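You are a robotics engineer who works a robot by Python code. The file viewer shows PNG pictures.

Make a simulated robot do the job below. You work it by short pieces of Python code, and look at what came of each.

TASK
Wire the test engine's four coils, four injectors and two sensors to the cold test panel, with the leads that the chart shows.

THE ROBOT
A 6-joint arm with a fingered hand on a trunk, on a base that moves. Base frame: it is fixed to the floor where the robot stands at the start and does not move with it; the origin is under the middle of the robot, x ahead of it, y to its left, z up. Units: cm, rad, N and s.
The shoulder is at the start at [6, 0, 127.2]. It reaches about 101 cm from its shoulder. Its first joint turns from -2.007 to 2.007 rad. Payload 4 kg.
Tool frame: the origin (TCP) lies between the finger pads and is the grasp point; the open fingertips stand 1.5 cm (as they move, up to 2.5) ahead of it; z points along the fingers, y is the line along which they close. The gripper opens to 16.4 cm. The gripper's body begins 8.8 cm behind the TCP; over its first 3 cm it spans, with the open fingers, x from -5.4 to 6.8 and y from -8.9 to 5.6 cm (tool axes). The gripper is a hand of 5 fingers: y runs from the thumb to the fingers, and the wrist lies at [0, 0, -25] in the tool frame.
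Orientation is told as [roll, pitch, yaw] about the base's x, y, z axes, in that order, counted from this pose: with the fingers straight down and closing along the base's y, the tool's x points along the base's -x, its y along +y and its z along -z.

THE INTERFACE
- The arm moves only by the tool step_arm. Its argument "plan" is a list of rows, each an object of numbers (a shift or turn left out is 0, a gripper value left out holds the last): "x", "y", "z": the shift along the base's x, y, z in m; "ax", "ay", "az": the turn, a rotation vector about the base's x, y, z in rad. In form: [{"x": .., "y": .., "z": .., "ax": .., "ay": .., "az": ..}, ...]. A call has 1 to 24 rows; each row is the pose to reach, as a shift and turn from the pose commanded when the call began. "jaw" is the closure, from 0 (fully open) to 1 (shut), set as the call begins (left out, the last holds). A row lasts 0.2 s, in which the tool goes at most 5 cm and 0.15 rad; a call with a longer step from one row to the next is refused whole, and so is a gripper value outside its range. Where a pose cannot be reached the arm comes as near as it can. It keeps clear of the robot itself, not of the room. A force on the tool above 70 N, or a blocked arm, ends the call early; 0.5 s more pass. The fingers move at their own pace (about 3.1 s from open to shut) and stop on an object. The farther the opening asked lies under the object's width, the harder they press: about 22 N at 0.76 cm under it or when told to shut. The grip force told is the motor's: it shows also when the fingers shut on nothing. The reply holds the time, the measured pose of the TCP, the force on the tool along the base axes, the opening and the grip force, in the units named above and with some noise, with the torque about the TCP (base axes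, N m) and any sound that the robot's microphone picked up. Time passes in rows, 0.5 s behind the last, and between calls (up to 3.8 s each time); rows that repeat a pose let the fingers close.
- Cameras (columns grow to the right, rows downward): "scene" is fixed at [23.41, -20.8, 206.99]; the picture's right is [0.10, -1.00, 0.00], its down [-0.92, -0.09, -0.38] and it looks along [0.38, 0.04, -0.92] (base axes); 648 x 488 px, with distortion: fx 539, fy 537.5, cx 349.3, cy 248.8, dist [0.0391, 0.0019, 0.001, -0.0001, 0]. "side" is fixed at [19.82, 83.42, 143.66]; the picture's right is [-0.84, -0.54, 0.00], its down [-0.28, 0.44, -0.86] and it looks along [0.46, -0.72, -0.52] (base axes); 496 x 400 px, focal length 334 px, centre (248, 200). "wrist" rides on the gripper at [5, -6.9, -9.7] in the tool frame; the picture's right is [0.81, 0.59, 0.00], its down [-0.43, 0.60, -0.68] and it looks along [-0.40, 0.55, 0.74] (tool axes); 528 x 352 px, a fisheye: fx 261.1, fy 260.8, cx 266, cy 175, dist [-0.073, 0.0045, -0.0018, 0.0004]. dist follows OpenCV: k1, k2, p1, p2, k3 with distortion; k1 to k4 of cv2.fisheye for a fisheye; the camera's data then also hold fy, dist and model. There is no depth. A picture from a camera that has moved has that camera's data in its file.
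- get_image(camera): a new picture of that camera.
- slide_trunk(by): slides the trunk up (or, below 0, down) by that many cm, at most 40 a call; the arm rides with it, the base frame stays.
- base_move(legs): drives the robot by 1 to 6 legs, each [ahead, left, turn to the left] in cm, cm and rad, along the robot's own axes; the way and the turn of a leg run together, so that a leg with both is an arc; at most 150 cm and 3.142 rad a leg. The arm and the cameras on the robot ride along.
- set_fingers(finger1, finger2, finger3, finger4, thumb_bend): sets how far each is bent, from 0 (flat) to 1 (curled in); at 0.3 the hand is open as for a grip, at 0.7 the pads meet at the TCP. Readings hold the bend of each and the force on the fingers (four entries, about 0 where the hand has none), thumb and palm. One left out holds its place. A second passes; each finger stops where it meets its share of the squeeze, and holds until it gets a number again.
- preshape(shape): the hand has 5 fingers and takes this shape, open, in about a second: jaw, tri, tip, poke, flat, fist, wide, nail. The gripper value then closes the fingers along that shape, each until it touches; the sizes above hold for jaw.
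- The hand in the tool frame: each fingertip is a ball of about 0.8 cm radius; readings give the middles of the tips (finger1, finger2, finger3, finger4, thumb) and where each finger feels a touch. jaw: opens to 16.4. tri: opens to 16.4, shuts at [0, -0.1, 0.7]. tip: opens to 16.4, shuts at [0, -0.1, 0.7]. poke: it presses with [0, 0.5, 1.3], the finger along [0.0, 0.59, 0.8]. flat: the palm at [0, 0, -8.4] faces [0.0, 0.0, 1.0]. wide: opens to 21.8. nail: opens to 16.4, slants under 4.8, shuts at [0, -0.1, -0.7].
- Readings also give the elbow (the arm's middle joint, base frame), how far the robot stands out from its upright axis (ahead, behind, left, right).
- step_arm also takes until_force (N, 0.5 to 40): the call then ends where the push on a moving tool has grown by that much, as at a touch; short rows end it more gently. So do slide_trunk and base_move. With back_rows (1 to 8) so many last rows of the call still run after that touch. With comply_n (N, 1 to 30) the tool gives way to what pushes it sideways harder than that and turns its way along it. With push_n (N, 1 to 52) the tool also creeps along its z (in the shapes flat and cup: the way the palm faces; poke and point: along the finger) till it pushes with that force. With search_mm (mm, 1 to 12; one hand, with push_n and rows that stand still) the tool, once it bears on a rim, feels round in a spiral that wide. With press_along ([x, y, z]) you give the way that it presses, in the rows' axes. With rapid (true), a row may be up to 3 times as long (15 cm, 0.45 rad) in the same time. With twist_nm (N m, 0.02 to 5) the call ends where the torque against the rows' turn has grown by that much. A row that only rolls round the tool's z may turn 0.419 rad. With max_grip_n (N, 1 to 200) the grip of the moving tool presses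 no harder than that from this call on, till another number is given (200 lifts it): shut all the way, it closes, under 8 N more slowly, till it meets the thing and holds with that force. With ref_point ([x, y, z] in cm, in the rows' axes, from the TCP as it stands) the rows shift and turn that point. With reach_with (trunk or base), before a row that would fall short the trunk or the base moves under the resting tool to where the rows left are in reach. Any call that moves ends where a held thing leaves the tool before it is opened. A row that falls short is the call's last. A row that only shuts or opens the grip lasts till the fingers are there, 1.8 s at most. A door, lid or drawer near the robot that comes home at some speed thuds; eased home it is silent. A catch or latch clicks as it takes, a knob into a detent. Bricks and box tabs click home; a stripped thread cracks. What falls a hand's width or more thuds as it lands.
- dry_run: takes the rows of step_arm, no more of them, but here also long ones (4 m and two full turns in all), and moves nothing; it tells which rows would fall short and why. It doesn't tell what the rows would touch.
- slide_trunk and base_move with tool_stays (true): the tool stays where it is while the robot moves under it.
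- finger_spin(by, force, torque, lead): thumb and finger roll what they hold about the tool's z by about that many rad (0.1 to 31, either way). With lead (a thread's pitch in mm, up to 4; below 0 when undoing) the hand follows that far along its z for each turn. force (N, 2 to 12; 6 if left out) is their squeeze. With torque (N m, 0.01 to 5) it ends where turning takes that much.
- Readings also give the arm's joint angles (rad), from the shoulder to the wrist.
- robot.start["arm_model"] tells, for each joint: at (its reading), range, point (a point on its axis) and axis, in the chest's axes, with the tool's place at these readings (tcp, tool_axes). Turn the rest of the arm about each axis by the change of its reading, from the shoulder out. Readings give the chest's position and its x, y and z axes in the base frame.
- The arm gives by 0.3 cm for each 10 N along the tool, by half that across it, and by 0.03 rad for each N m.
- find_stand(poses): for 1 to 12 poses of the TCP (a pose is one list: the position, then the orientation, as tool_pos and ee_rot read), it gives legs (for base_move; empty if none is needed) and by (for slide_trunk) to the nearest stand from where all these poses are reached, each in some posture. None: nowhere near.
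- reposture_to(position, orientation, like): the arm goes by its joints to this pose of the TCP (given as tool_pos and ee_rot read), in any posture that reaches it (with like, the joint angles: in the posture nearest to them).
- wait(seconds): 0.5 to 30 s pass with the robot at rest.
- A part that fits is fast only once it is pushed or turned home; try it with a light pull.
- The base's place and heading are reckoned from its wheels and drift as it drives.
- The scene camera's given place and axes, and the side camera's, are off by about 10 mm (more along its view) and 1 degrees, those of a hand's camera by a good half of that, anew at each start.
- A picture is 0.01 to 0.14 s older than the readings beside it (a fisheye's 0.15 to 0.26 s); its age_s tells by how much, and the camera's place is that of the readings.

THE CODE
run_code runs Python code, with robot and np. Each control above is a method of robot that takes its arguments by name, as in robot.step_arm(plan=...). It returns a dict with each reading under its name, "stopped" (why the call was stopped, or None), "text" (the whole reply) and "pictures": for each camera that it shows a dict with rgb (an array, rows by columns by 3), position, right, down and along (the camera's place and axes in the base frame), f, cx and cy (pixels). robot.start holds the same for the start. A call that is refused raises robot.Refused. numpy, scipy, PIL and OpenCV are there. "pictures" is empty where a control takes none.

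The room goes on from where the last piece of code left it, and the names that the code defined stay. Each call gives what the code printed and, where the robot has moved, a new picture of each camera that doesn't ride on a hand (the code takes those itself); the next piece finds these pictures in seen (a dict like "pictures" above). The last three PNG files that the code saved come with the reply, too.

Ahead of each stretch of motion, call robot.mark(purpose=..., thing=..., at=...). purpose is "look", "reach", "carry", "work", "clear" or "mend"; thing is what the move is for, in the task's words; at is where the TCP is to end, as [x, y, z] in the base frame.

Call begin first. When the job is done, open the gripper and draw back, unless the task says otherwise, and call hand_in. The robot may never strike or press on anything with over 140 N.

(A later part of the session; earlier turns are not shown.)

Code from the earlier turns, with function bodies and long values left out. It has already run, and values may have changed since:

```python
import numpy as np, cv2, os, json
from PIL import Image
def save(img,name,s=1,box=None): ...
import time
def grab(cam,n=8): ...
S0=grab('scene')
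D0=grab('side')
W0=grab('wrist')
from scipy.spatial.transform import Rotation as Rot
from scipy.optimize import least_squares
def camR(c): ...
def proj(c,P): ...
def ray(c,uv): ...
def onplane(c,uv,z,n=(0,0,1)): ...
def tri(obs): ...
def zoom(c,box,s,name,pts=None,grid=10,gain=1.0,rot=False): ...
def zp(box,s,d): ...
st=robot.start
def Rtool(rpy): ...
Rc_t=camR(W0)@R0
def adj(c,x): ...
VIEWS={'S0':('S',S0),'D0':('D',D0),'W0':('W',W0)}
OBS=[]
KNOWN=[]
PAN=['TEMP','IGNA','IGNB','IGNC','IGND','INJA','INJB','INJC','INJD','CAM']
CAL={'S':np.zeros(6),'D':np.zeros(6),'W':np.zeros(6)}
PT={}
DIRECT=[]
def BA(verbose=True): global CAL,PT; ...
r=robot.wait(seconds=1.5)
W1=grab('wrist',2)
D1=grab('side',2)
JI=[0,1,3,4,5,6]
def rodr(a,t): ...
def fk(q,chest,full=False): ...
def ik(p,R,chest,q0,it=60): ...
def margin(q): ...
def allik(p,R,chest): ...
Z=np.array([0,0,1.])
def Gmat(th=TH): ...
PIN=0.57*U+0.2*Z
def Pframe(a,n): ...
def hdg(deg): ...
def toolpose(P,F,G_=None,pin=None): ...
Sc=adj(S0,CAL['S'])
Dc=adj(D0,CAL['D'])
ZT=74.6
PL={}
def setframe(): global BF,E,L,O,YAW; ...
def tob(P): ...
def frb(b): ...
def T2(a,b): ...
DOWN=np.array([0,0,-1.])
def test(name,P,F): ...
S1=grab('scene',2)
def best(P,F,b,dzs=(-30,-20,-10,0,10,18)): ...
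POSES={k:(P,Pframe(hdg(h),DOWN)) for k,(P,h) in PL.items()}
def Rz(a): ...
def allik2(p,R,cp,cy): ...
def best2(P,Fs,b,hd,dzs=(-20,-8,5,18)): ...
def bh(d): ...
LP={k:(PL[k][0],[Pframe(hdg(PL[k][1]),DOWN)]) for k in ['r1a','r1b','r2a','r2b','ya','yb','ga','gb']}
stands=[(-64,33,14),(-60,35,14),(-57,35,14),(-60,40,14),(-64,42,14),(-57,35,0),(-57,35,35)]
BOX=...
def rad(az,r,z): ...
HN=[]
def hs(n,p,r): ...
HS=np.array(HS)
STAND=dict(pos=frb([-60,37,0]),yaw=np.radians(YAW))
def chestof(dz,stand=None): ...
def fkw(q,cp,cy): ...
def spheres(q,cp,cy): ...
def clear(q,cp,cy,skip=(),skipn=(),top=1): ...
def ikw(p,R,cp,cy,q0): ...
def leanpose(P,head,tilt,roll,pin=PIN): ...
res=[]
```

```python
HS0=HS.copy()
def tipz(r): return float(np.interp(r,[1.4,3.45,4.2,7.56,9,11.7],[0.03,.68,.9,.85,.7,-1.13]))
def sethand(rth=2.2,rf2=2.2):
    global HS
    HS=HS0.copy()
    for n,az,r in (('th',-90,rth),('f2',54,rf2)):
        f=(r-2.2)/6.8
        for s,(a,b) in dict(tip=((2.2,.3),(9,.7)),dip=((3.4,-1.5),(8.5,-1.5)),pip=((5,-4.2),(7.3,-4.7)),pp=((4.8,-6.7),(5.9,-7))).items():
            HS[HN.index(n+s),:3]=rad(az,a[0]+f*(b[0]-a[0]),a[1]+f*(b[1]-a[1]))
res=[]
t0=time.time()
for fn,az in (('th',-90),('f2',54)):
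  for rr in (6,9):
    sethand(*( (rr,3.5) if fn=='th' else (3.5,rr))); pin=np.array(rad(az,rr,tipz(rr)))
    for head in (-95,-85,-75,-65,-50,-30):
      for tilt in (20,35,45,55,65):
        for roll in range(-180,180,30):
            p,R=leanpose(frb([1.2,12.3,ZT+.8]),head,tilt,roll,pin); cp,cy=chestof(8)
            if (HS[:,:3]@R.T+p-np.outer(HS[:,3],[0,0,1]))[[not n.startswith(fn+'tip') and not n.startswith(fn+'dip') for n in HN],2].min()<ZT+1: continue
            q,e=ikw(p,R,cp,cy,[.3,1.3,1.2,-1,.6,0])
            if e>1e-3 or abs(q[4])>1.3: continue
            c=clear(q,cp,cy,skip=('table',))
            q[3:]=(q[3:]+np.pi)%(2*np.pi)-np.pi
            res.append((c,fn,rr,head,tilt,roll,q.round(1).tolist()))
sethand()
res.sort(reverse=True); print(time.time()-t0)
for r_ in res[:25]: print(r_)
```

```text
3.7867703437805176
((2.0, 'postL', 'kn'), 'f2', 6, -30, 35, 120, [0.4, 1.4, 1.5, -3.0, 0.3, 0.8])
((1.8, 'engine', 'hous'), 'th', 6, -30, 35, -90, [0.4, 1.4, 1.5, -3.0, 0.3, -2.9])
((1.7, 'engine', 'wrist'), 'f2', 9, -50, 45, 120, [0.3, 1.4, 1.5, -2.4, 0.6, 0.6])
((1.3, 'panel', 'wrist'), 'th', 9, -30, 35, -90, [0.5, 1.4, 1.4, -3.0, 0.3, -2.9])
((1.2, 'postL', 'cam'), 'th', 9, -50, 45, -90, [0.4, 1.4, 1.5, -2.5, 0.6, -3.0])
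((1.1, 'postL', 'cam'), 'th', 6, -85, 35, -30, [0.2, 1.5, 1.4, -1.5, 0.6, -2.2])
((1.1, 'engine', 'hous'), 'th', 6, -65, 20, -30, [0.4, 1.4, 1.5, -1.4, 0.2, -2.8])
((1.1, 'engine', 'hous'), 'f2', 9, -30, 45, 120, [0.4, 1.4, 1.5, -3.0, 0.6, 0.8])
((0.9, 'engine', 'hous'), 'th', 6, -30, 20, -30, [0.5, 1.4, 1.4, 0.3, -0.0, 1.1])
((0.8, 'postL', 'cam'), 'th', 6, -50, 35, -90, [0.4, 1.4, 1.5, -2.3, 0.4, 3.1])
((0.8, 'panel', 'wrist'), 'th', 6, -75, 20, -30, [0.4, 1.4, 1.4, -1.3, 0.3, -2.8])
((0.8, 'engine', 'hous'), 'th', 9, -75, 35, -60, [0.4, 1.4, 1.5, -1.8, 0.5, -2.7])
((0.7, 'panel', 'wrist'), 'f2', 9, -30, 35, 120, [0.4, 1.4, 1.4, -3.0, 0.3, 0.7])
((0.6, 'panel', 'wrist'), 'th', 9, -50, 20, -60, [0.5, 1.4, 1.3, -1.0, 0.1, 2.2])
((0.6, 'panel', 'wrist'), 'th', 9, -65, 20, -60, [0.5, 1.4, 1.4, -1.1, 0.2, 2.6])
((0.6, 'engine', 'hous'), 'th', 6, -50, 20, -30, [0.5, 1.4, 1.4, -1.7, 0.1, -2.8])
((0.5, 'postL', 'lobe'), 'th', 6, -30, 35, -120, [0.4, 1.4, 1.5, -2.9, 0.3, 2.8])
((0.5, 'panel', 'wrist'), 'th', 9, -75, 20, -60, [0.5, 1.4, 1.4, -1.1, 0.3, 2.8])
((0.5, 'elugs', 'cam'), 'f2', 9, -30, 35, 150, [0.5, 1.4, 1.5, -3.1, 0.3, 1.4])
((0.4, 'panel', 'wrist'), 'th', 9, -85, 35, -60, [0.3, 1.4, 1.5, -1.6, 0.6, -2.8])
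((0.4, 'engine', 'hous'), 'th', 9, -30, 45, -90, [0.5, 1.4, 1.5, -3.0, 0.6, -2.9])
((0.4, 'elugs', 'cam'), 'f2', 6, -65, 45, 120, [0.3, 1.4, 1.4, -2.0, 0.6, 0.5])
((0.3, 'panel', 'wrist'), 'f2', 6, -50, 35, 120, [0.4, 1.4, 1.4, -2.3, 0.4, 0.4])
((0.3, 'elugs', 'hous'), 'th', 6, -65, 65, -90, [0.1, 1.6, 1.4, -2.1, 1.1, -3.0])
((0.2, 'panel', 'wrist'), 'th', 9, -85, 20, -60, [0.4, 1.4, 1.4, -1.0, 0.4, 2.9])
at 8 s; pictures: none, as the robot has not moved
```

```python
from scipy.optimize import minimize
def rawclear(q,cp,cy,skip=(),skipn=()):
    C,r,nm=spheres(q,cp,cy); B=tob(C); m=99
    ok=np.array([not any(n.startswith(s) for s in skipn) for n in nm])
    for k,(lo,hi) in BOX.items():
        if k in skip: continue
        d=np.maximum(np.array(lo)-B,B-np.array(hi)); d=np.linalg.norm(np.maximum(d,0),axis=1)+np.minimum(d.max(1),0)-r
        if k=='table': d=d[ok]+1.5
        m=min(m,d.min())
    return m
def opt_hook(hp,fn,x0,q0,fixr=None,dz=8):
    az=dict(th=-90,f2=54)[fn]; cp,cy=chestof(dz)
    def f(x,rep=False):
        rr=fixr or float(np.clip(x[3]/10,2.2,11)); sethand(*((rr,3.5) if fn=='th' else (3.5,rr))); pin=np.array(rad(az,rr,tipz(rr)))
        p,R=leanpose(frb([hp[0],hp[1],ZT+.8]),x[0],x[1],x[2],pin); q,e=ikw(p,R,cp,cy,q0)
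        if rep: return np.round(x,0),rr,q.round(2),clear(q,cp,cy,skip=('table',),top=4),tob(fkw(q,cp,cy)[2][4]).round(1)
        return -rawclear(q,cp,cy,skipn=(fn+'tip',fn+'dip'))+10*e+5*max(0,abs(q[4])-1.25)
    s=minimize(f,x0,method='Nelder-Mead',options=dict(initial_simplex=np.vstack([x0,np.array(x0)+8*np.eye(4)]),maxfev=500,xatol=.5,fatol=.02))
    o=f(s.x,True); sethand(); return -s.fun,o
for hp in ((1.2,12.3),(.5,13)):
  for fn,x0,q0 in (('f2',[-30,35,120,60],[.4,1.4,1.5,-3,.3,.8]),('f2',[-55,48,120,90],[.3,1.4,1.5,-2.4,.6,.6]),('f2',[-70,60,120,70],[.3,1.4,1.5,-2,.9,.6]),('th',[-85,35,-30,60],[.2,1.5,1.4,-1.5,.6,-2.2]),('th',[-70,55,-70,60],[.2,1.5,1.4,-2,.9,-2.8]),('f2',[-15,20,60,22],[.4,1.4,1.4,2,.1,.8]),('f2',[-80,45,0,60],[.2,1.4,1.4,-1.5,.7,-1.5])):
    print(hp,fn,opt_hook(hp,fn,x0,q0))
```

```text
(1.2, 12.3) f2 (np.float64(2.8659131890352607), (array([-16.,  31., 130.,  61.]), 6.14114721695845, array([ 0.49,  1.4 ,  1.4 , -3.64,  0.21,  1.34]), [(2.9, 'engine', 'hous'), (2.9, 'panel', 'hous'), (2.9, 'postL', 'kn'), (4.2, 'elugs', 'hous')], array([ -7.5,  12.5, 100.5])))
(1.2, 12.3) f2 (np.float64(2.7375459879002784), (array([-25.,  37., 124.,  83.]), 8.300144620564879, array([ 0.46,  1.38,  1.46, -3.18,  0.34,  0.92]), [(2.7, 'engine', 'hous'), (2.7, 'panel', 'hous'), (2.8, 'postL', 'kn'), (4.3, 'elugs', 'hous')], array([ -8.1,  14.2, 100.7])))
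(1.2, 12.3) f2 (np.float64(2.646087610737755), (array([-21.,  27., 146.,  53.]), 5.303057120040231, array([ 0.49,  1.41,  1.38, -3.62,  0.12,  1.65]), [(2.6, 'engine', 'hous'), (2.7, 'panel', 'wrist'), (3.2, 'elugs', 'cam'), (4.0, 'postL', 'kn')], array([ -7.3,  12.1, 100.4])))
(1.2, 12.3) th (np.float64(2.0539738866696915), (array([-84.,  36.,  -5.,  50.]), 4.97481173129733, array([ 0.19,  1.5 ,  1.38, -1.5 ,  0.6 , -1.8 ]), [(2.1, 'ebase', 'f2dip'), (2.1, 'elugs', 'f2pip'), (2.1, 'engine', 'f2pip'), (2.1, 'panel', 'wrist')], array([-5.4, 27.7, 95.7])))
(1.2, 12.3) th (np.float64(1.7578202084211971), (array([ -66.,   76., -102.,   72.]), 7.198827425725403, array([ 0.08,  1.67,  1.31, -2.03,  1.25, -3.19]), [(1.8, 'elugs', 'hous'), (1.8, 'postL', 'kn'), (2.9, 'engine', 'hous'), (6.4, 'ebase', 'kn')], array([-9. , 33.3, 88.6])))
(1.2, 12.3) f2 (np.float64(1.5503843169934843), (array([-6., 23., 55., 19.]), 2.2, array([0.44, 1.43, 1.4 , 2.03, 0.14, 0.5 ]), [(1.6, 'engine', 'wrist'), (1.6, 'postL', 'thpip'), (1.9, 'panel', 'wrist'), (3.1, 'elugs', 'hous')], array([-7.2, 15. , 99.2])))
(1.2, 12.3) f2 (np.float64(-1.1827746720400891), (array([-67.,  50.,  -3.,  58.]), 5.82590596389335, array([ 0.06,  1.69,  1.1 , -1.73,  0.77, -1.77]), [(-1.2, 'postL', 'f1pip'), (5.2, 'panel', 'fore'), (7.4, 'elugs', 'wrist'), (8.3, 'ebase', 'kn')], array([-2.3, 33.9, 90.3])))
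(0.5, 13) f2 (np.float64(2.778671568146831), (array([-20.,  29., 138.,  71.]), 7.068471818831398, array([ 0.49,  1.39,  1.41, -3.56,  0.18,  1.44]), [(2.8, 'engine', 'hous'), (2.8, 'panel', 'hous'), (3.7, 'postL', 'kn'), (4.2, 'elugs', 'hous')], array([ -7.6,  12.1, 100.9])))
(0.5, 13) f2 (np.float64(2.7147944408914504), (array([-31.,  40., 125., 104.]), 10.400424859086348, array([ 0.45,  1.38,  1.47, -2.99,  0.4 ,  0.86]), [(2.7, 'engine', 'hous'), (2.7, 'panel', 'hous'), (3.5, 'postL', 'kn'), (4.3, 'elugs', 'hous')], array([ -8.2,  14.7, 100.7])))
(0.5, 13) f2 (np.float64(0.6576180615802434), (array([-60.,  60., 107.,  74.]), 7.351278960754937, array([ 0.17,  1.49,  1.48, -2.18,  0.94,  0.46]), [(0.7, 'elugs', 'wrist'), (0.7, 'engine', 'cam'), (0.7, 'postL', 'f3pp'), (5.4, 'panel', 'wrist')], array([-8.8, 29.1, 94.8])))
(0.5, 13) th (np.float64(1.6682698829843192), (array([-84.,  33., -15.,  51.]), 5.0990158385021465, array([ 0.21,  1.46,  1.44, -1.5 ,  0.54, -1.98]), [(1.7, 'ebase', 'f3pip'), (1.7, 'elugs', 'f2pip'), (1.7, 'engine', 'hous'), (1.7, 'panel', 'wrist')], array([-6.2, 26.6, 97. ])))
(0.5, 13) th (np.float64(2.3344632011597106), (array([-69.,  75., -97.,  61.]), 6.102224500413998, array([ 0.06,  1.69,  1.28, -1.95,  1.25, -3.11]), [(2.3, 'elugs', 'hous'), (2.3, 'postL', 'kn'), (3.1, 'engine', 'lobe'), (5.0, 'ebase', 'kn')], array([-9.1, 34.5, 87.8])))
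(0.5, 13) f2 (np.float64(1.5792247477500745), (array([-9., 23., 60., 19.]), 2.2, array([0.43, 1.42, 1.43, 2.23, 0.13, 0.44]), [(1.6, 'postL', 'f4pip'), (1.7, 'engine', 'wrist'), (2.4, 'panel', 'wrist'), (2.9, 'elugs', 'hous')], array([-7.5, 15.9, 99.3])))
(0.5, 13) f2 (np.float64(-1.1891085024118626), (array([-72.,  48.,  -2.,  56.]), 5.6387769443685105, array([ 0.05,  1.69,  1.06, -1.56,  0.78, -1.82]), [(-1.2, 'postL', 'kn'), (4.5, 'panel', 'fore'), (8.6, 'ebase', 'f2pip'), (8.9, 'elugs', 'wrist')], array([-0.7, 34.3, 91.2])))
at 8 s; pictures: none, as the robot has not moved
```

```python
def planeof(c,a,b):
    d=ray(c,[a,b]); n=np.cross(d[0],d[1]); n/=np.linalg.norm(n); return n,n@c['position']
n1,d1=planeof(Sc,np.array((77,745))/2.5,np.array((0,603))/2.5)
print('board edge',tob(onplane(Dc,np.array([(122,888),(440,1200)])/3,d1,n=n1)))
dzs=(-15,-8,0,6,12,17)
print(dzs)
for k,(P,Fs) in LP.items():
    s=''
    for dz in dzs:
        m,_,q=best2(P,Fs,(-60,37),YAW,(dz,))
        s+=' | %5.2f'%m+(' %s'%np.round(q[3:],1) if q is not None and dz in(0,17) else '')
    print('%7s'%k,s)
```

```text
board edge [[12.02 70.91 95.37]
 [-5.95 70.31 69.75]]
(-15, -8, 0, 6, 12, 17)
    r1a  |  0.42 |  0.45 |  0.47 [-0.8  0.9 -2. ] |  0.45 |  0.37 | -9.00
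    r1b  |  0.54 |  0.57 |  0.59 [-1.   0.8 -1.9] |  0.59 |  0.57 |  0.51 [-0.9  0.9 -2. ]
    r2a  |  0.24 |  0.36 |  0.53 [-0.7  0.6 -1.1] |  0.68 |  0.85 |  0.84 [-0.7  0.6 -1.1]
    r2b  |  0.04 |  0.17 |  0.35 [-1.2  0.5 -0.8] |  0.51 |  0.69 |  0.85 [-1.1  0.5 -0.8]
     ya  |  0.20 |  0.32 |  0.49 [-1.6  0.7 -1. ] |  0.64 |  0.75 |  0.76 [-1.6  0.7 -1. ]
     yb  |  0.08 |  0.21 |  0.39 [-2.1  0.8 -0.8] |  0.54 |  0.65 |  0.66 [-2.   0.7 -0.9]
     ga  |  0.09 | -9.00 | -9.00 | -9.00 | -9.00 | -9.00
     gb  |  0.28 |  0.29 | -9.00 | -9.00 | -9.00 | -9.00
   TEMP  |  0.35 |  0.31 |  0.30 [ 2.1  0.3 -0.6] |  0.33 |  0.38 |  0.44 [-0.4 -0.5  2. ]
   IGNA  |  0.42 |  0.37 |  0.36 [ 1.9  0.3 -0.4] |  0.39 |  0.44 |  0.51 [-0.6 -0.5  2.1]
   IGND  |  0.64 |  0.67 |  0.66 [ 1.3  0.5 -0. ] |  0.69 |  0.74 |  0.80 [ 1.8  0.5 -0.6]
   INJA  |  0.73 |  0.80 |  0.79 [1.2 0.5 0.1] |  0.82 |  0.87 |  0.93 [ 1.6  0.5 -0.4]
     c1  | -0.13 | -0.12 | -0.04 [2.1 0.9 1.8] |  0.06 |  0.18 |  0.29 [2.2 1.1 1.6]
     c2  |  0.15 |  0.16 |  0.22 [1.8 0.9 2.1] |  0.30 |  0.40 |  0.48 [2.  0.9 1.8]
temp-45  | -0.46 | -0.43 | -0.30 [-2.7  1.3  2.1] | -0.17 | -0.07 | -0.09 [-2.7  1.5  2.2]
temp-75  | -0.22 | -0.20 | -0.11 [-1.8  0.9  2.1] | -0.00 |  0.12 |  0.24 [-2.   1.   2.4]
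  i1-45  | -0.47 | -0.30 | -0.25 [-0.2 -1.7 -1.5] | -0.27 | -0.26 | -0.23 [-0.2 -1.6 -1.5]
  i1-75  | -0.37 | -0.24 | -0.05 [-2.3  1.3  2.5] |  0.10 |  0.10 |  0.11 [-2.3  1.3  2.5]
at 8 s; pictures: none, as the robot has not moved
```

```python
BOX['board']=([-8,69,ZT],[25,110,97])
LOG=[]
def upd(r,show=True):
    global RD,CP,CR,CQ,STAND
    RD=r; CP=np.array(r['tool_pos']); CR=Rtool(r['ee_rot']); CQ=np.array(r['joint angles'])[JI]; LOG.append({k:v for k,v in r.items() if k!='pictures'})
    if show:
        ex=[l for l in r['text'].split('\n') if not l.startswith(('clock','tool_pos','ee_rot','wrist_force','mean force','ft_torque','grip_','shape','bend','finger forces','fingertips','joint angles','elbow','trunk travel','robot x','stands out','chest'))]
        print('t=%.1f'%r['clock'],'tcp',CP,'F',r.get('mean force',r['wrist_force']),'q',CQ,'stop:',r['stopped'],ex if ex else '')
    return r
def chest():
    ax=np.array(RD['chest axes']); return np.array(RD['chest position']),np.arctan2(ax[0,1],ax[0,0])
def legto(P,yaw):
    cp,cy=chest(); d=Rz(-cy)@(np.array(P)-cp); th=yaw-cy
    v=Rz(-th/2)@d/np.sinc(th/2/np.pi); return [float(v[0]),float(v[1]),float(th)]
upd(r)
leg=legto(frb([-62,39,0]),np.radians(YAW)); print(leg)
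robot.mark(purpose='reach',thing='blue lead under the panel',at=frb([-3,12,76]).round(1).tolist())
r=upd(robot.slide_trunk(by=11))
r=upd(robot.base_move(legs=[leg])); print(r['text'])
W2=grab('wrist',3)
zoom(W2,(0,0,528,352),3,'c.png',proj(adj(W2,CAL['W']),[PT[k] for k in PT]),grid=20)
```

```text
t=8.2 tcp [ 42.61 -29.42 114.68] F [0.16, -0.06, 0.09] q [ 0.68  0.24  1.97  0.    0.94 -2.25] stop: None 
[13.127119851300964, 16.73427563012686, 0.2463946596630837]
t=10.2 tcp [ 42.51 -29.58 125.56] F [-0.8, 0.2, 1.2] q [ 0.68  0.24  1.97 -0.    0.94 -2.25] stop: None 
t=12.3 tcp [ 59.13  -0.33 125.5 ] F [0.5, 0.3, -0.3] q [ 0.68  0.24  1.97 -0.    0.94 -2.25] stop: None 
clock: 12.3
tool_pos: [59.13, -0.33, 125.5]
ee_rot: [-0.001, 0.002, 0.239]
wrist_force: [0.5, 0.3, -0.3]
ft_torque: [0.01, -0.01, 0.01]
grip_width: 5.31
grip_force: 0.1
shape: fingers
bend: [1.0, 0.57, 0.83, 0.86, 0.57]
finger forces: [0.0, 0.0, 0.0, 0.0, 0.0, 0.0]
fingertips: [[-2.13, 0.65, -4.86], [1.95, 2.83, 0.73], [0.35, 0.22, -2.1], [1.17, -0.62, -2.36], [0.0, -3.12, 0.34]]
joint angles: [0.681, 0.237, 0.0, 1.969, -0.002, 0.937, -2.251]
elbow: [27.22, 14.45, 171.25]
trunk travel left (down, up): [-90.9, 8.1]
robot x, y, heading: [10.53, 18.26, 0.24]
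stands out: [48.7, 33.3, 30.8, 39.1]
chest position: [10.9, 18.32, 138.11]
chest axes: [[0.9717, 0.2361, -0.0011], [-0.2361, 0.9717, -0.0002], [0.0011, 0.0005, 1.0]]
at 12 s; pictures: scene, side, c.png
```

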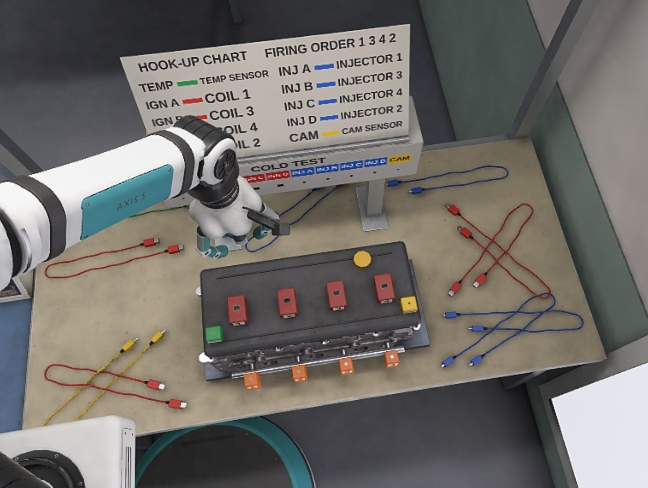

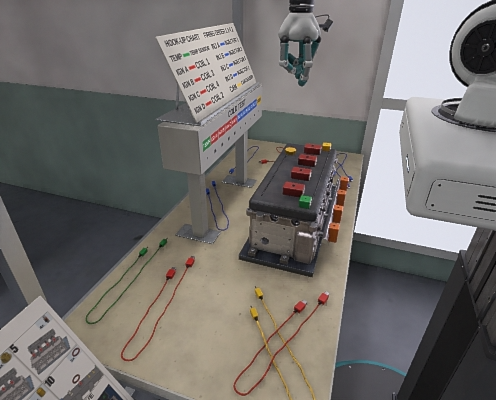

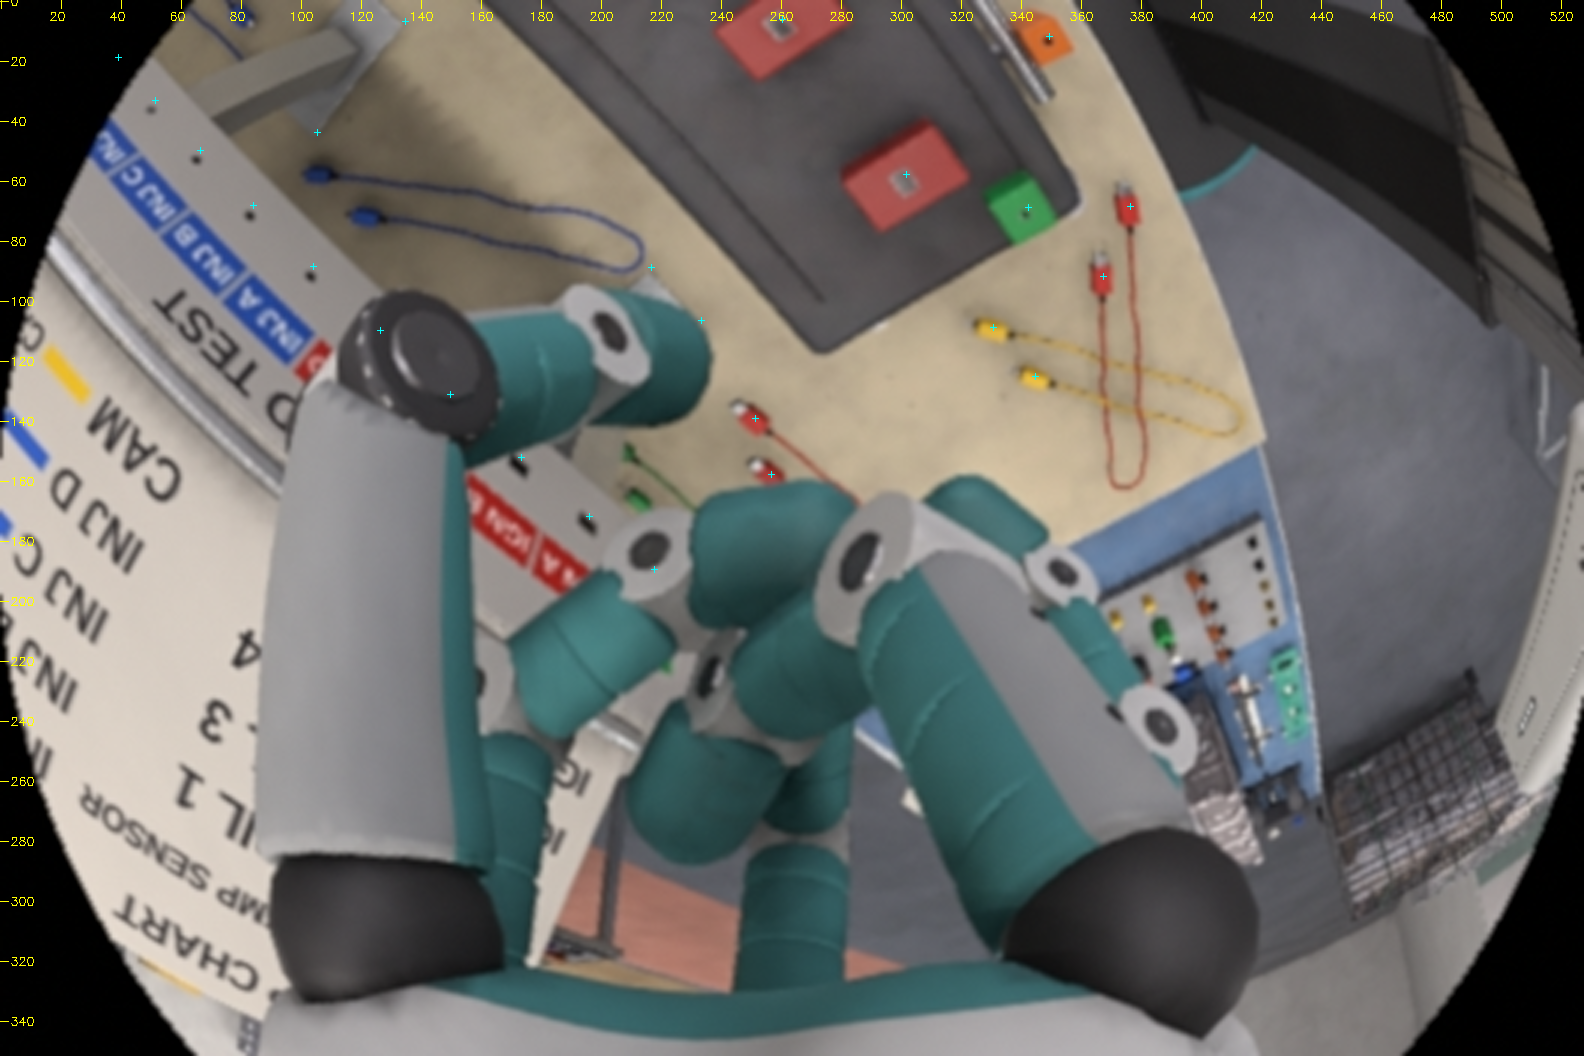

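```python
def blob(c,uv,rad_=5,mode='dark',it=3):
    im=c['f32'] if 'f32' in c else c['rgb'].astype(np.float32); uv=np.array(uv,float); h,w=im.shape[:2]
    for k in range(it):
        x0,y0=int(round(uv[0])),int(round(uv[1])); R_=int(rad_+2)
        if x0-R_<0 or y0-R_<0 or x0+R_>=w or y0+R_>=h: return None
        p=im[y0-R_:y0+R_+1,x0-R_:x0+R_+1]; yy,xx=np.mgrid[y0-R_:y0+R_+1,x0-R_:x0+R_+1]; d=np.hypot(xx-uv[0],yy-uv[1])
        g=p.mean(2) if mode=='dark' else (p.max(2)-p.min(2))/(p.max(2)+20)
        bg=np.median(g[(d>rad_)&(d<rad_+2)]); wgt=np.clip(bg-g,0,None)*(d<=rad_); wgt=np.clip(wgt-.25*wgt.max(),0,None)
        if wgt.sum()<=0: return None
        uv=np.array([(wgt*xx).sum(),(wgt*yy).sum()])/wgt.sum()
    return uv
def sheet(c,d,name,R_=12,s=8):
    tiles=[]
    pad=cv2.copyMakeBorder(c['rgb'],40,40,40,40,cv2.BORDER_CONSTANT)
    for k,uv in d.items():
        x,y=int(uv[0])+40,int(uv[1])+40; t=zoom(pad,(x-R_,y-R_,x+R_,y+R_),s,None,uv+40,grid=0); cv2.putText(t,k,(3,14),0,.5,(255,255,0),1); tiles.append(t)
    while len(tiles)%6: tiles.append(np.zeros_like(tiles[0]))
    Image.fromarray(np.vstack([np.hstack(tiles[i:i+6]) for i in range(0,len(tiles),6)])).save(name)
g=zp((0,0),3,dict(c1=(904,182),c2=(780,25),temp=(1026,213),i1=(1048,41),INJA=(311,276),INJB=(250,216),INJC=(196,160),INJD=(151,110),IGNB=(519,465),IGNA=(588,523)))
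o2={k:blob(W2,uv,dict(c1=7,c2=6,temp=3,i1=3).get(k,4.5),'dark' if k in PAN else 'sat') for k,uv in g.items()}
print({k:(o2[k]-g[k]).round(1).tolist() if o2[k] is not None else None for k in g})
o2={k:v for k,v in o2.items() if v is not None}
sheet(W2,o2,'a.png')
S2=grab('scene',3); D2=grab('side',3)
Sc2=adj(S2,CAL['S'])
o3={k:blob(S2,proj(Sc2,PT[k])[0],dict(c1=4.5,c2=4.5,c3=4.5,c4=4.5).get(k,3),'sat') for k in ['cam','i3','i4','i1','i2','temp','c1','c2','c3','c4']}
print({k:(o3[k]-proj(Sc2,PT[k])[0]).round(1).tolist() for k in o3})
sheet(S2,o3,'b.png')
tp=np.array(RD['fingertips'])@CR.T+CP
zoom(D2,(260,0,350,100),12,'c.png',proj(Dc,tp))
for W_,r_ in ((W0,st),(W1,LOG[0]),(W2,RD)):
    R_=Rtool(r_['ee_rot']); print(R_.T@(W_['position']-r_['tool_pos']),np.degrees(Rot.from_matrix(camR(W_)@R_@Rc_t.T).as_rotvec()))
```

```text
{'c1': [0.0, 0.2], 'c2': [-0.4, 0.4], 'temp': [-0.4, 0.8], 'i1': [-0.2, 0.3], 'INJA': [-0.1, 0.2], 'INJB': [-0.0, -0.0], 'INJC': [0.2, 0.0], 'INJD': [0.1, 0.0], 'IGNB': [-0.2, 0.1], 'IGNA': [-0.2, 0.4]}
{'cam': [0.3, 0.6], 'i3': [0.4, 0.0], 'i4': [0.0, 0.2], 'i1': [-0.0, -0.2], 'i2': [0.2, -0.0], 'temp': [0.0, 0.0], 'c1': [-0.1, 0.1], 'c2': [0.1, 0.0], 'c3': [0.5, 0.3], 'c4': [-0.1, 0.3]}
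[ 4.91 -7.1  -9.58] [0. 0. 0.]
[ 4.98 -7.16 -9.65] [-0.08  0.02  0.01]
[ 4.98 -7.01 -9.72] [-0.08  0.01  0.11]
at 12 s; pictures: a.png, b.png, c.png
```

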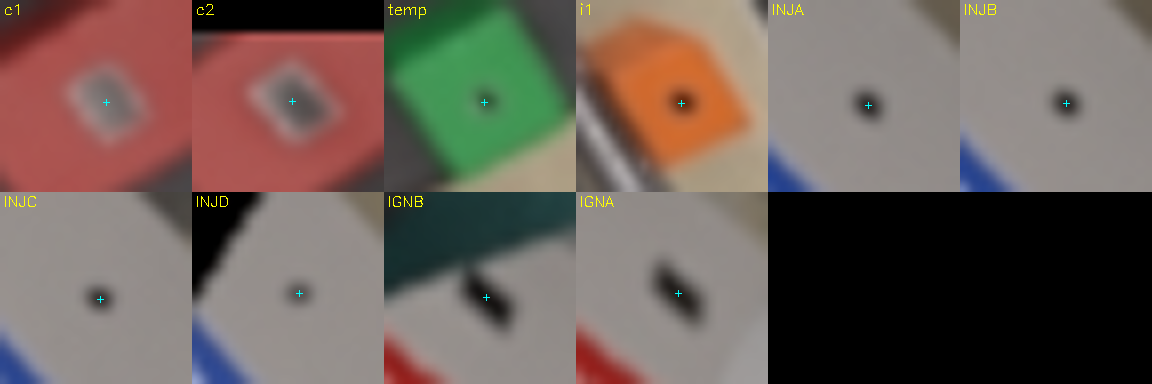

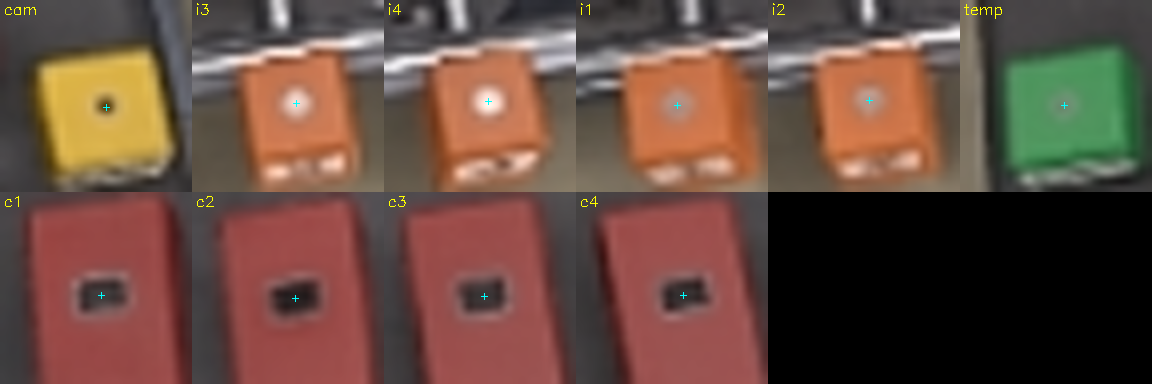

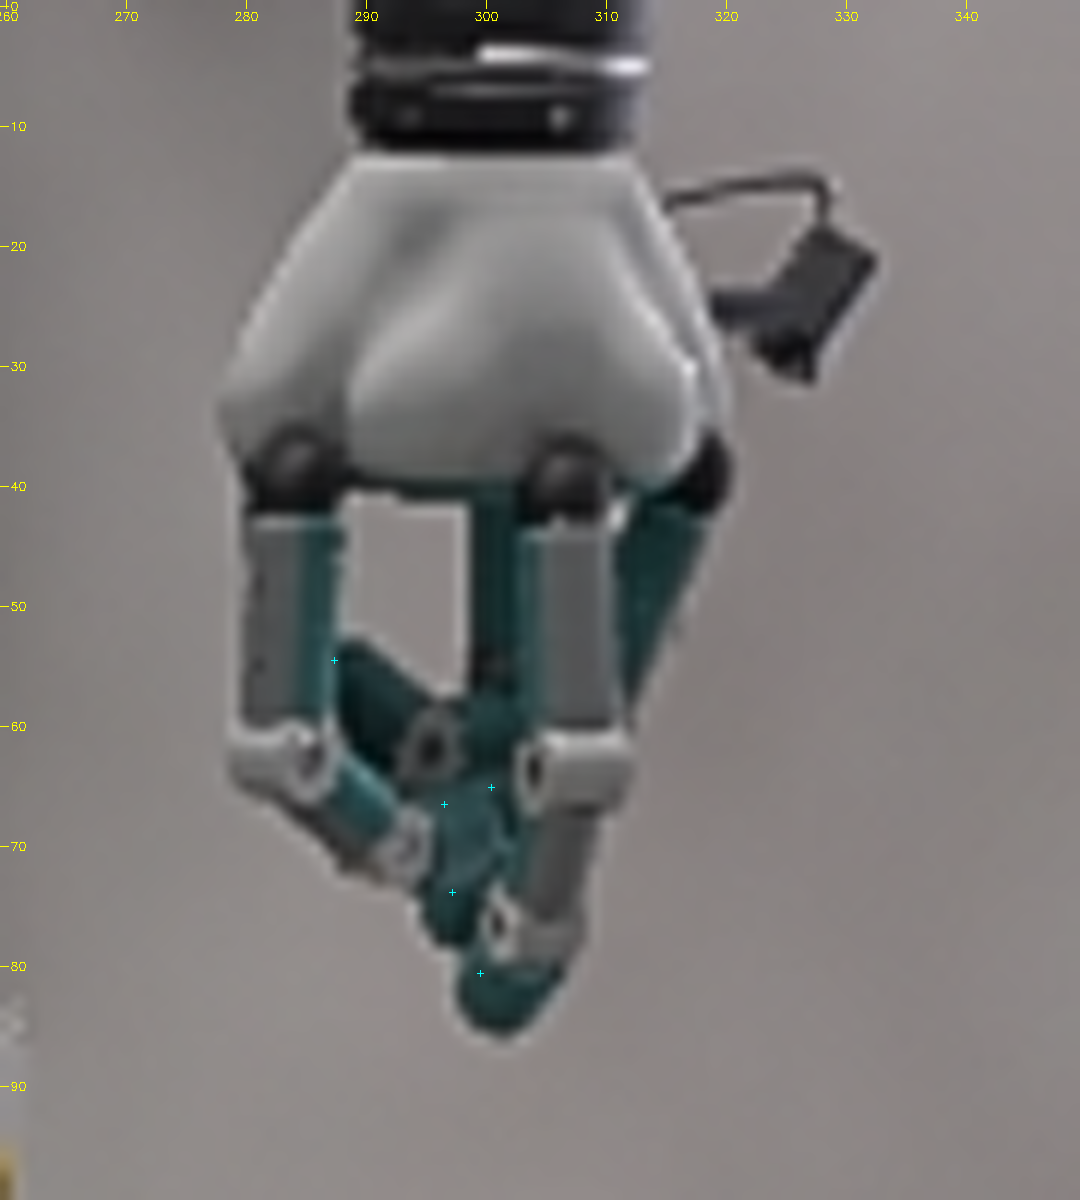

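```python
az=np.radians(-54); rr_=np.array([np.cos(az),np.sin(az),0]); el=np.arctan2(0.6777,0.7353)
ca=-rr_*np.sin(el)+Z*np.cos(el); cr=np.array([-np.sin(az),np.cos(az),0]); Rc_t=np.array([cr,np.cross(ca,cr),ca]); pc_t=8.5*rr_+[0,0,-9.7]
print(Rc_t,pc_t)
def toolofcam(c):
    R=camR(c).T@Rc_t; return c['position']-R@pc_t,R
def camoftool(p,R,cal=True):
    d={k:W0[k] for k in('f','fy','cx','cy','dist','model')}; d['position']=p+R@pc_t; d['right'],d['down'],d['along']=Rc_t@R.T
    return adj(d,CAL['W']) if cal else d
VIEWS['W2']=('W',W2); VST={'W0':0,'W2':1}; CUR=1; SOFF={0:np.zeros(3)}
for k,uv in o2.items(): OBS.append(('W2',k,uv,0.3))
for k in ('cam','i3','i4'): OBS.append(('S0',k,o3[k],0.3))
for k,uv in zp((0,0),3,dict(r1b=(753,418),r2a=(1102,279),r2b=(1128,210),ya=(1034,379),yb=(991,330))).items(): OBS.append(('W2',k,uv,0.8))
KNOWN=[k+(0,) for k in KNOWN]
KNOWN.append(('D0',tp[1],zp((260,0),12,{0:(503,992)})[0],0.6,1))
def soff(x):
    R=Rz(x[2]); c=np.array([60.,0,0]); return R,c-R@c+[x[0],x[1],0]
def movecam(c,x):
    R,t=soff(x); d=dict(c); d['position']=R@c['position']+t
    for k in('right','down','along'): d[k]=R@c[k]
    return d
from scipy.sparse import lil_matrix
def BA(verbose=True,show=None):
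    global CAL,PT,SOFF,Sc,Dc,PSD
    cnt={}
    for o in OBS: cnt[o[1]]=cnt.get(o[1],0)+1
    names=sorted(n for n in cnt if cnt[n]>1); ix={n:i for i,n in enumerate(names)}
    sts=sorted(s for s in set(VST.values()) if s!=CUR)
    X0=[PT[n] if n in PT else tri([(adj(VIEWS[o[0]][1],CAL[VIEWS[o[0]][0]]),o[2]) for o in OBS if o[1]==n])[0] for n in names]
    byv={v:[o for o in OBS if o[0]==v and o[1] in ix] for v in VIEWS}; kv={v:[o for o in KNOWN if o[0]==v] for v in VIEWS}
    pre={v:([ix[o[1]] for o in b],np.array([o[2] for o in b]),np.array([o[3] for o in b])[:,None]) for v,b in byv.items() if b}
    n0=18+3*len(sts)
    def res(x,rep=False):
        cal={'S':x[:6],'D':x[6:12],'W':x[12:18]}; so={s:x[18+3*i:21+3*i] for i,s in enumerate(sts)}; so[CUR]=np.zeros(3); P=x[n0:].reshape(-1,3); r=[]
        for v,(t,c) in VIEWS.items():
            cc=adj(c,cal[t])
            if t=='W' and VST[v]!=CUR: cc=movecam(cc,so[VST[v]])
            if v in pre:
                ii,uv,sg=pre[v]; e=proj(cc,P[ii])-uv; r.append((e/sg).ravel())
                if rep and (show is None or v in show): print(v,'rms',np.sqrt((e**2).mean()).round(2),[(o[1],q.round(1).tolist()) for o,q in zip(byv[v],e) if np.abs(q).max()>2*o[3]])
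            if kv[v]:
                e=proj(cc,[soff(so[o[4]])[0]@o[1]+soff(so[o[4]])[1] for o in kv[v]])-np.array([o[2] for o in kv[v]]); r.append((e/np.array([o[3] for o in kv[v]])[:,None]).ravel())
                if rep and show is None: print(v,'known',e.round(1).tolist())
        for t,s in(('S',1.2),('D',1.2),('W',.55)): r.append(cal[t][:3]/s); r.append(cal[t][3:]/(s*.0175))
        for s in sts: r.append(so[s]/[1.5,1.5,.02])
        dirs=[]
        for grp in (PAN,['c1','c2','c3','c4'],['i1','i2','i3','i4']):
            Q=P[[ix[n] for n in grp]]; k=np.arange(len(grp))-(len(grp)-1)/2
            m=Q.mean(0); d=k@Q/(k@k); d[2]=0; dirs.append(d)
            r.append(((Q-m-np.outer(k,d))/0.015).ravel())
        r.append((dirs[1]-dirs[2])/.01)
        r.append(np.array([P[ix['temp'],2]-P[ix['cam'],2]])/.03)
        Q=P[[ix[n] for n in ('fLfl','fLfr','fRfl','fRfr','fRbl')],2]; r.append((Q-Q.mean())/.05)
        Q=P[[ix[n] for n in ('r1a','r1b','r2a','r2b','ya','yb')],2]; r.append((Q-Q.mean())/.15)
        for n,Pk,s,sd_ in DIRECT: r.append((P[ix[n]]-soff(so[sd_])[0]@Pk-soff(so[sd_])[1])/s)
        return np.concatenate(r)
    x0=np.concatenate([CAL['S'],CAL['D'],CAL['W']]+[SOFF.get(s,np.zeros(3)) for s in sts]+[np.ravel(X0)])
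    s=least_squares(res,x0,loss='soft_l1',f_scale=2,x_scale='jac',max_nfev=25)
    x=s.x; CAL={'S':x[:6],'D':x[6:12],'W':x[12:18]}; SOFF={s_:x[18+3*i:21+3*i] for i,s_ in enumerate(sts)}; PT={n:x[n0:].reshape(-1,3)[i] for n,i in ix.items()}
    Sc=adj(S0,CAL['S']); Dc=adj(D0,CAL['D']); setframe()
    sd=np.sqrt(np.diag(np.linalg.inv(s.jac.T@s.jac))); PSD={n:sd[n0+3*ix[n]:n0+3+3*ix[n]] for n in names}
    if verbose:
        res(x,True)
        for j,t in enumerate('SDW'):
            if show is None or t=='W': print(t,CAL[t][:3],np.degrees(CAL[t][3:]),'sd',sd[6*j:6*j+3],np.degrees(sd[6*j+3:6*j+6]))
        print('stands',{k:np.round(v,4).tolist() for k,v in SOFF.items()},'yaw',round(YAW,2))
        for n in ['TEMP','CAM','c1','c4','i1','i4','temp','cam','fLfl','r1b']: print(n,PT[n],PSD[n],tob(PT[n]))
BA()
```

```text
[[ 0.81  0.59  0.  ]
 [-0.43  0.59 -0.68]
 [-0.4   0.55  0.74]] [ 5.   -6.88 -9.7 ]
S0 rms 0.14 []
S0 known [[0.2, -1.5], [0.6, 1.9], [-0.2, 0.7]]
D0 rms 0.18 []
D0 known [[0.2, 0.3], [0.0, 0.6], [0.9, 0.6], [1.0, 0.3], [-0.2, -0.6]]
W0 rms 0.18 []
W0 known [[0.2, 2.3], [-2.0, 0.7], [0.2, -1.9]]
W2 rms 0.19 []
S [0.34 0.18 1.07] [-0.72 -0.4  -0.27] sd [0.39 0.42 0.5 ] [0.24 0.21 0.26]
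D [ 0.65 -0.3   0.36] [0.52 0.69 0.52] sd [0.48 0.25 0.52] [0.12 0.26 0.24]
W [ 0.6   0.07 -0.18] [ 0.54  0.13 -0.17] sd [0.08 0.08 0.09] [0.14 0.24 0.24]
stands {0: [0.4014, 0.3756, -0.0004]} yaw 14.13
TEMP [ 75.45  18.23 105.28] [0.15 0.15 0.21] [  0.    23.06 105.28]
CAM [ 86.71 -26.5  105.28] [0.22 0.22 0.21] [  0.   -23.06 105.28]
c1 [55.08  5.   96.68] [0.12 0.08 0.19] [-22.99  15.21  96.68]
c4 [ 62.8  -25.65  96.68] [0.16 0.18 0.19] [-22.98 -16.4   96.68]
i1 [42.42  1.81 85.54] [0.2  0.12 0.23] [-36.04  15.2   85.54]
i4 [ 50.15 -28.84  85.54] [0.21 0.21 0.23] [-36.03 -16.4   85.54]
temp [49.39  9.03 96.28] [0.15 0.1  0.19] [-27.52  20.51  96.28]
cam [ 59.45 -31.1   96.28] [0.19 0.21 0.19] [-27.56 -20.87  96.28]
fLfl [75.87 18.21 74.93] [0.29 0.25 0.42] [ 0.41 22.94 74.93]
r1b [75.62 29.17 75.6 ] [0.29 0.24 0.38] [ 2.84 33.63 75.6 ]
at 12 s; pictures: none, as the robot has not moved
```

```python
ZT=74.85
def mkboxes():
    global BOX
    zc=PT['c1'][2]-2.6; zp_=PT['TEMP'][2]
    BOX={'table':([-42.7,-69,70],[22,69,ZT]),'engine':([-31.5,-23.4,ZT],[-12,23.4,zc]),'ebase':([-33.2,-27.3,ZT],[-10.4,27.3,ZT+1.7]),
     'elugs':([-31.5,-25,ZT],[-12,25,zc-2.8]),'panel':([0,-27.6,zp_-3.3],[13.6,27.6,zp_+10.3]),'postL':([4.2,17.7,ZT],[9,22,102]),'postR':([4.2,-22,ZT],[9,-17.7,102]),
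     'ch1':([1.3,-25,115],[8,25,121]),'ch2':([4,-25,121],[10,25,128]),'ch3':([7,-25,128],[12,25,135.5]),'oil':([-17.8,-14.9,93],[-13.7,-10.8,zc+1.5]),
     'wall':([-200,-90,0],[100,-72,250]),'frameL':([17,62,ZT],[23,69,220]),'frameR':([17,-69,ZT],[23,-62,220]),'board':([-8,69,ZT],[25,110,97]),'rail':([-35,-20,ZT],[-31,20,84])}
    for k in ('c1','c2','c3','c4'): b=tob(PT[k]); BOX[k]=([b[0]-3.8,b[1]-1.9,93],[b[0]+2.8,b[1]+1.9,b[2]])
    for k in ('temp','cam'): b=tob(PT[k]); BOX[k]=([b[0]-1.6,b[1]-1.6,93],[b[0]+1.6,b[1]+1.6,b[2]])
    for k in ('i1','i2','i3','i4'): b=tob(PT[k]); BOX[k]=([b[0]-1.5,b[1]-1.5,79],[b[0]+1.5,b[1]+1.5,b[2]])
mkboxes()
W2c=adj(W2,CAL['W'])
print('loop W',tob(onplane(W2c,list(zp((0,0),3,dict(a=(642,250),b=(625,270),c=(620,222),d=(570,209),e=(575,262))).values()),ZT+.2)))
print('loop S',tob(onplane(Sc,list(zp((160,140),6,dict(a=(516,640),b=(555,668),c=(600,550),d=(660,620),e=(525,660))).values()),ZT+.2)))
print('plugs',tob(onplane(W2c,list(zp((0,0),3,dict(a=(319,175),b=(366,217))).values()),ZT+.7)))
cp,cy=chest()
def hookhand(rr):
    sethand(rr,2.2)
    for s,p in dict(tip=(1.0,-.4),dip=(2.9,-1.7),pip=(4.5,-4.2),pp=(4.5,-6.7)).items(): HS[HN.index('f2'+s),:3]=rad(54,*p)
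    return np.array(rad(-90,rr,.6))
def opt2(hp,rr,x0,q0):
    pin=hookhand(rr)
    def f(x,rep=False):
        p,R=leanpose(frb([hp[0],hp[1],ZT+.8]),x[0],x[1],x[2],pin); q,e=ikw(p,R,cp,cy,q0)
        if rep: return np.round(x,0),q.round(2),clear(q,cp,cy,skip=('table',),top=3),clear(q,cp,cy,skip=[k for k in BOX if k!='table'],skipn=('thtip',))
        C,r_,nm=spheres(q,cp,cy); t=(C[:,2]-r_-ZT)[[n!='thtip' for n in nm]].min()
        return -min(rawclear(q,cp,cy,skip=('table',)),3)+3*max(0,.6-t)+10*e+5*max(0,abs(q[4])-1.25)+2e-4*np.sum((x-x0)**2)
    s=minimize(f,x0,method='Nelder-Mead',options=dict(initial_simplex=np.vstack([x0,np.array(x0)+8*np.eye(3)]),maxfev=300,xatol=.5,fatol=.02))
    return f(s.x,True)
for rr in (3.5,5,6.5):
    print('thumb r',rr)
    for hp in ((1.1,12.5),(-1.4,15),(-2.2,17.5),(-3,20),(-4,23),(-6,27)):
        print(hp,opt2(hp,rr,np.array([-80,36,5.]),[.2,1.5,1.4,1.6,-.6,1.3]))
```

```text
loop W [[-0.6  14.32 75.05]
 [ 1.81 14.78 75.05]
 [-0.92 11.14 75.05]
 [ 1.49  7.35 75.05]
 [ 4.64 11.28 75.05]]
loop S [[ 0.79 15.05 75.05]
 [-0.82 13.48 75.05]
 [ 4.6  11.   75.05]
 [ 0.77  8.71 75.05]
 [-0.23 14.74 75.05]]
plugs [[ 16.26 -13.27  75.55]
 [ 15.93  -6.39  75.55]]
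thumb r 3.5
(1.1, 12.5) (array([-77.,  34.,  -5.]), array([ 0.23,  1.61,  1.19,  1.67, -0.53,  1.14]), [(1.7, 'postL', 'thpp'), (1.8, 'engine', 'wrist'), (1.9, 'panel', 'wrist')], (0.6, 'table', 'f2tip'))
(-1.4, 15) (array([-88.,  33.,  -4.]), array([ 0.17,  1.59,  1.22,  1.87, -0.59,  1.19]), [(1.7, 'elugs', 'kn'), (1.7, 'engine', 'kn'), (1.7, 'panel', 'wrist')], (0.6, 'table', 'f2tip'))
(-2.2, 17.5) (array([-103.,   33.,   -5.]), array([ 0.11,  1.64,  1.09,  2.2 , -0.74,  1.17]), [(1.8, 'elugs', 'f2pip'), (1.8, 'engine', 'f2pip'), (1.8, 'panel', 'wrist')], (0.6, 'table', 'f2tip'))
(-3, 20) (array([-127.,   35.,   -5.]), array([ 0.07,  1.79,  0.73,  2.55, -1.07,  1.2 ]), [(2.5, 'ebase', 'f2dip'), (2.5, 'postL', 'kn'), (3.1, 'panel', 'wrist')], (0.6, 'table', 'f2tip'))
(-4, 23) (array([-116.,   51.,  -59.]), array([-0.04,  1.84,  0.72,  2.33, -1.25,  0.32]), [(3.0, 'ebase', 'f3dip'), (3.0, 'elugs', 'f3pip'), (3.3, 'postL', 'cam')], (0.8, 'table', 'thdip'))
(-6, 27) (array([-121.,   14.,   11.]), array([ 0.06,  1.49,  1.32,  2.67, -0.49,  1.42]), [(3.0, 'ebase', 'f2tip'), (3.0, 'panel', 'wrist'), (3.1, 'elugs', 'cam')], (0.6, 'table', 'f2tip'))
thumb r 5
(1.1, 12.5) (array([-83.,  35.,  -8.]), array([ 0.22,  1.61,  1.19,  1.75, -0.58,  1.12]), [(2.1, 'ebase', 'f3pip'), (2.1, 'engine', 'wrist'), (2.1, 'panel', 'wrist')], (0.6, 'table', 'f2tip'))
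(-1.4, 15) (array([-112.,   37.,   -9.]), array([ 0.12,  1.71,  0.93,  2.29, -0.89,  1.09]), [(1.8, 'ebase', 'f2dip'), (1.8, 'panel', 'fore'), (1.8, 'postL', 'cam')], (0.6, 'table', 'f2tip'))
(-2.2, 17.5) (array([-103.,   42.,  -23.]), array([ 0.06,  1.67,  1.08,  2.09, -0.88,  0.98]), [(0.7, 'ebase', 'f3pip'), (0.7, 'elugs', 'f2pip'), (0.7, 'engine', 'f2pip')], (0.9, 'table', 'f4pip'))
(-3, 20) (array([-110.,   57.,  -41.]), array([-0.04,  1.86,  0.75,  2.19, -1.25,  0.66]), [(1.4, 'elugs', 'f3pip'), (1.4, 'postL', 'cam'), (1.6, 'ebase', 'f3pip')], (0.6, 'table', 'f4pip'))
(-4, 23) (array([-145.,   33.,   -8.]), array([ 0.05,  1.84,  0.61,  2.77, -1.19,  1.3 ]), [(3.0, 'ebase', 'f2dip'), (3.5, 'panel', 'wrist'), (4.6, 'postL', 'cam')], (0.6, 'table', 'f2tip'))
(-6, 27) (array([-116.,   13.,    4.]), array([ 0.05,  1.46,  1.41,  2.59, -0.41,  1.3 ]), [(3.0, 'ebase', 'f2tip'), (3.0, 'elugs', 'kn'), (3.1, 'engine', 'cam')], (0.6, 'table', 'f2tip'))
thumb r 6.5
(1.1, 12.5) (array([-90.,  36., -23.]), array([ 0.22,  1.59,  1.2 ,  1.83, -0.62,  0.88]), [(1.5, 'ebase', 'f3pip'), (1.5, 'elugs', 'kn'), (1.5, 'engine', 'kn')], (1.5, 'table', 'f4dip'))
(-1.4, 15) (array([-125.,   40.,  -14.]), array([ 0.1 ,  1.82,  0.71,  2.47, -1.1 ,  1.03]), [(1.7, 'ebase', 'f2dip'), (1.7, 'panel', 'fore'), (1.7, 'postL', 'cam')], (0.7, 'table', 'f4pip'))
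(-2.2, 17.5) (array([-32.,  16., -61.]), array([ 0.44,  1.49,  1.24,  2.91, -0.13, -1.99]), [(2.1, 'engine', 'hous'), (2.1, 'panel', 'wrist'), (2.2, 'postL', 'cam')], (1.9, 'table', 'thdip'))
(-3, 20) (array([-145.,   34.,  -11.]), array([ 0.07,  1.88,  0.52,  2.76, -1.25,  1.23]), [(2.4, 'ebase', 'f2dip'), (2.4, 'panel', 'wrist'), (3.4, 'postL', 'thpp')], (0.6, 'table', 'f2tip'))
(-4, 23) (array([-128.,   47.,  -37.]), array([-0.04,  1.8 ,  0.77,  2.5 , -1.25,  0.79]), [(1.2, 'ebase', 'f2tip'), (1.2, 'elugs', 'f2dip'), (2.5, 'postL', 'cam')], (1.3, 'table', 'thdip'))
(-6, 27) (array([-114.,   21.,   -6.]), array([-0.02,  1.49,  1.41,  2.42, -0.52,  1.31]), [(3.0, 'ebase', 'f2tip'), (3.9, 'elugs', 'cam'), (4.3, 'engine', 'cam')], (0.6, 'table', 'f2tip'))
at 12 s; pictures: none, as the robot has not moved
```

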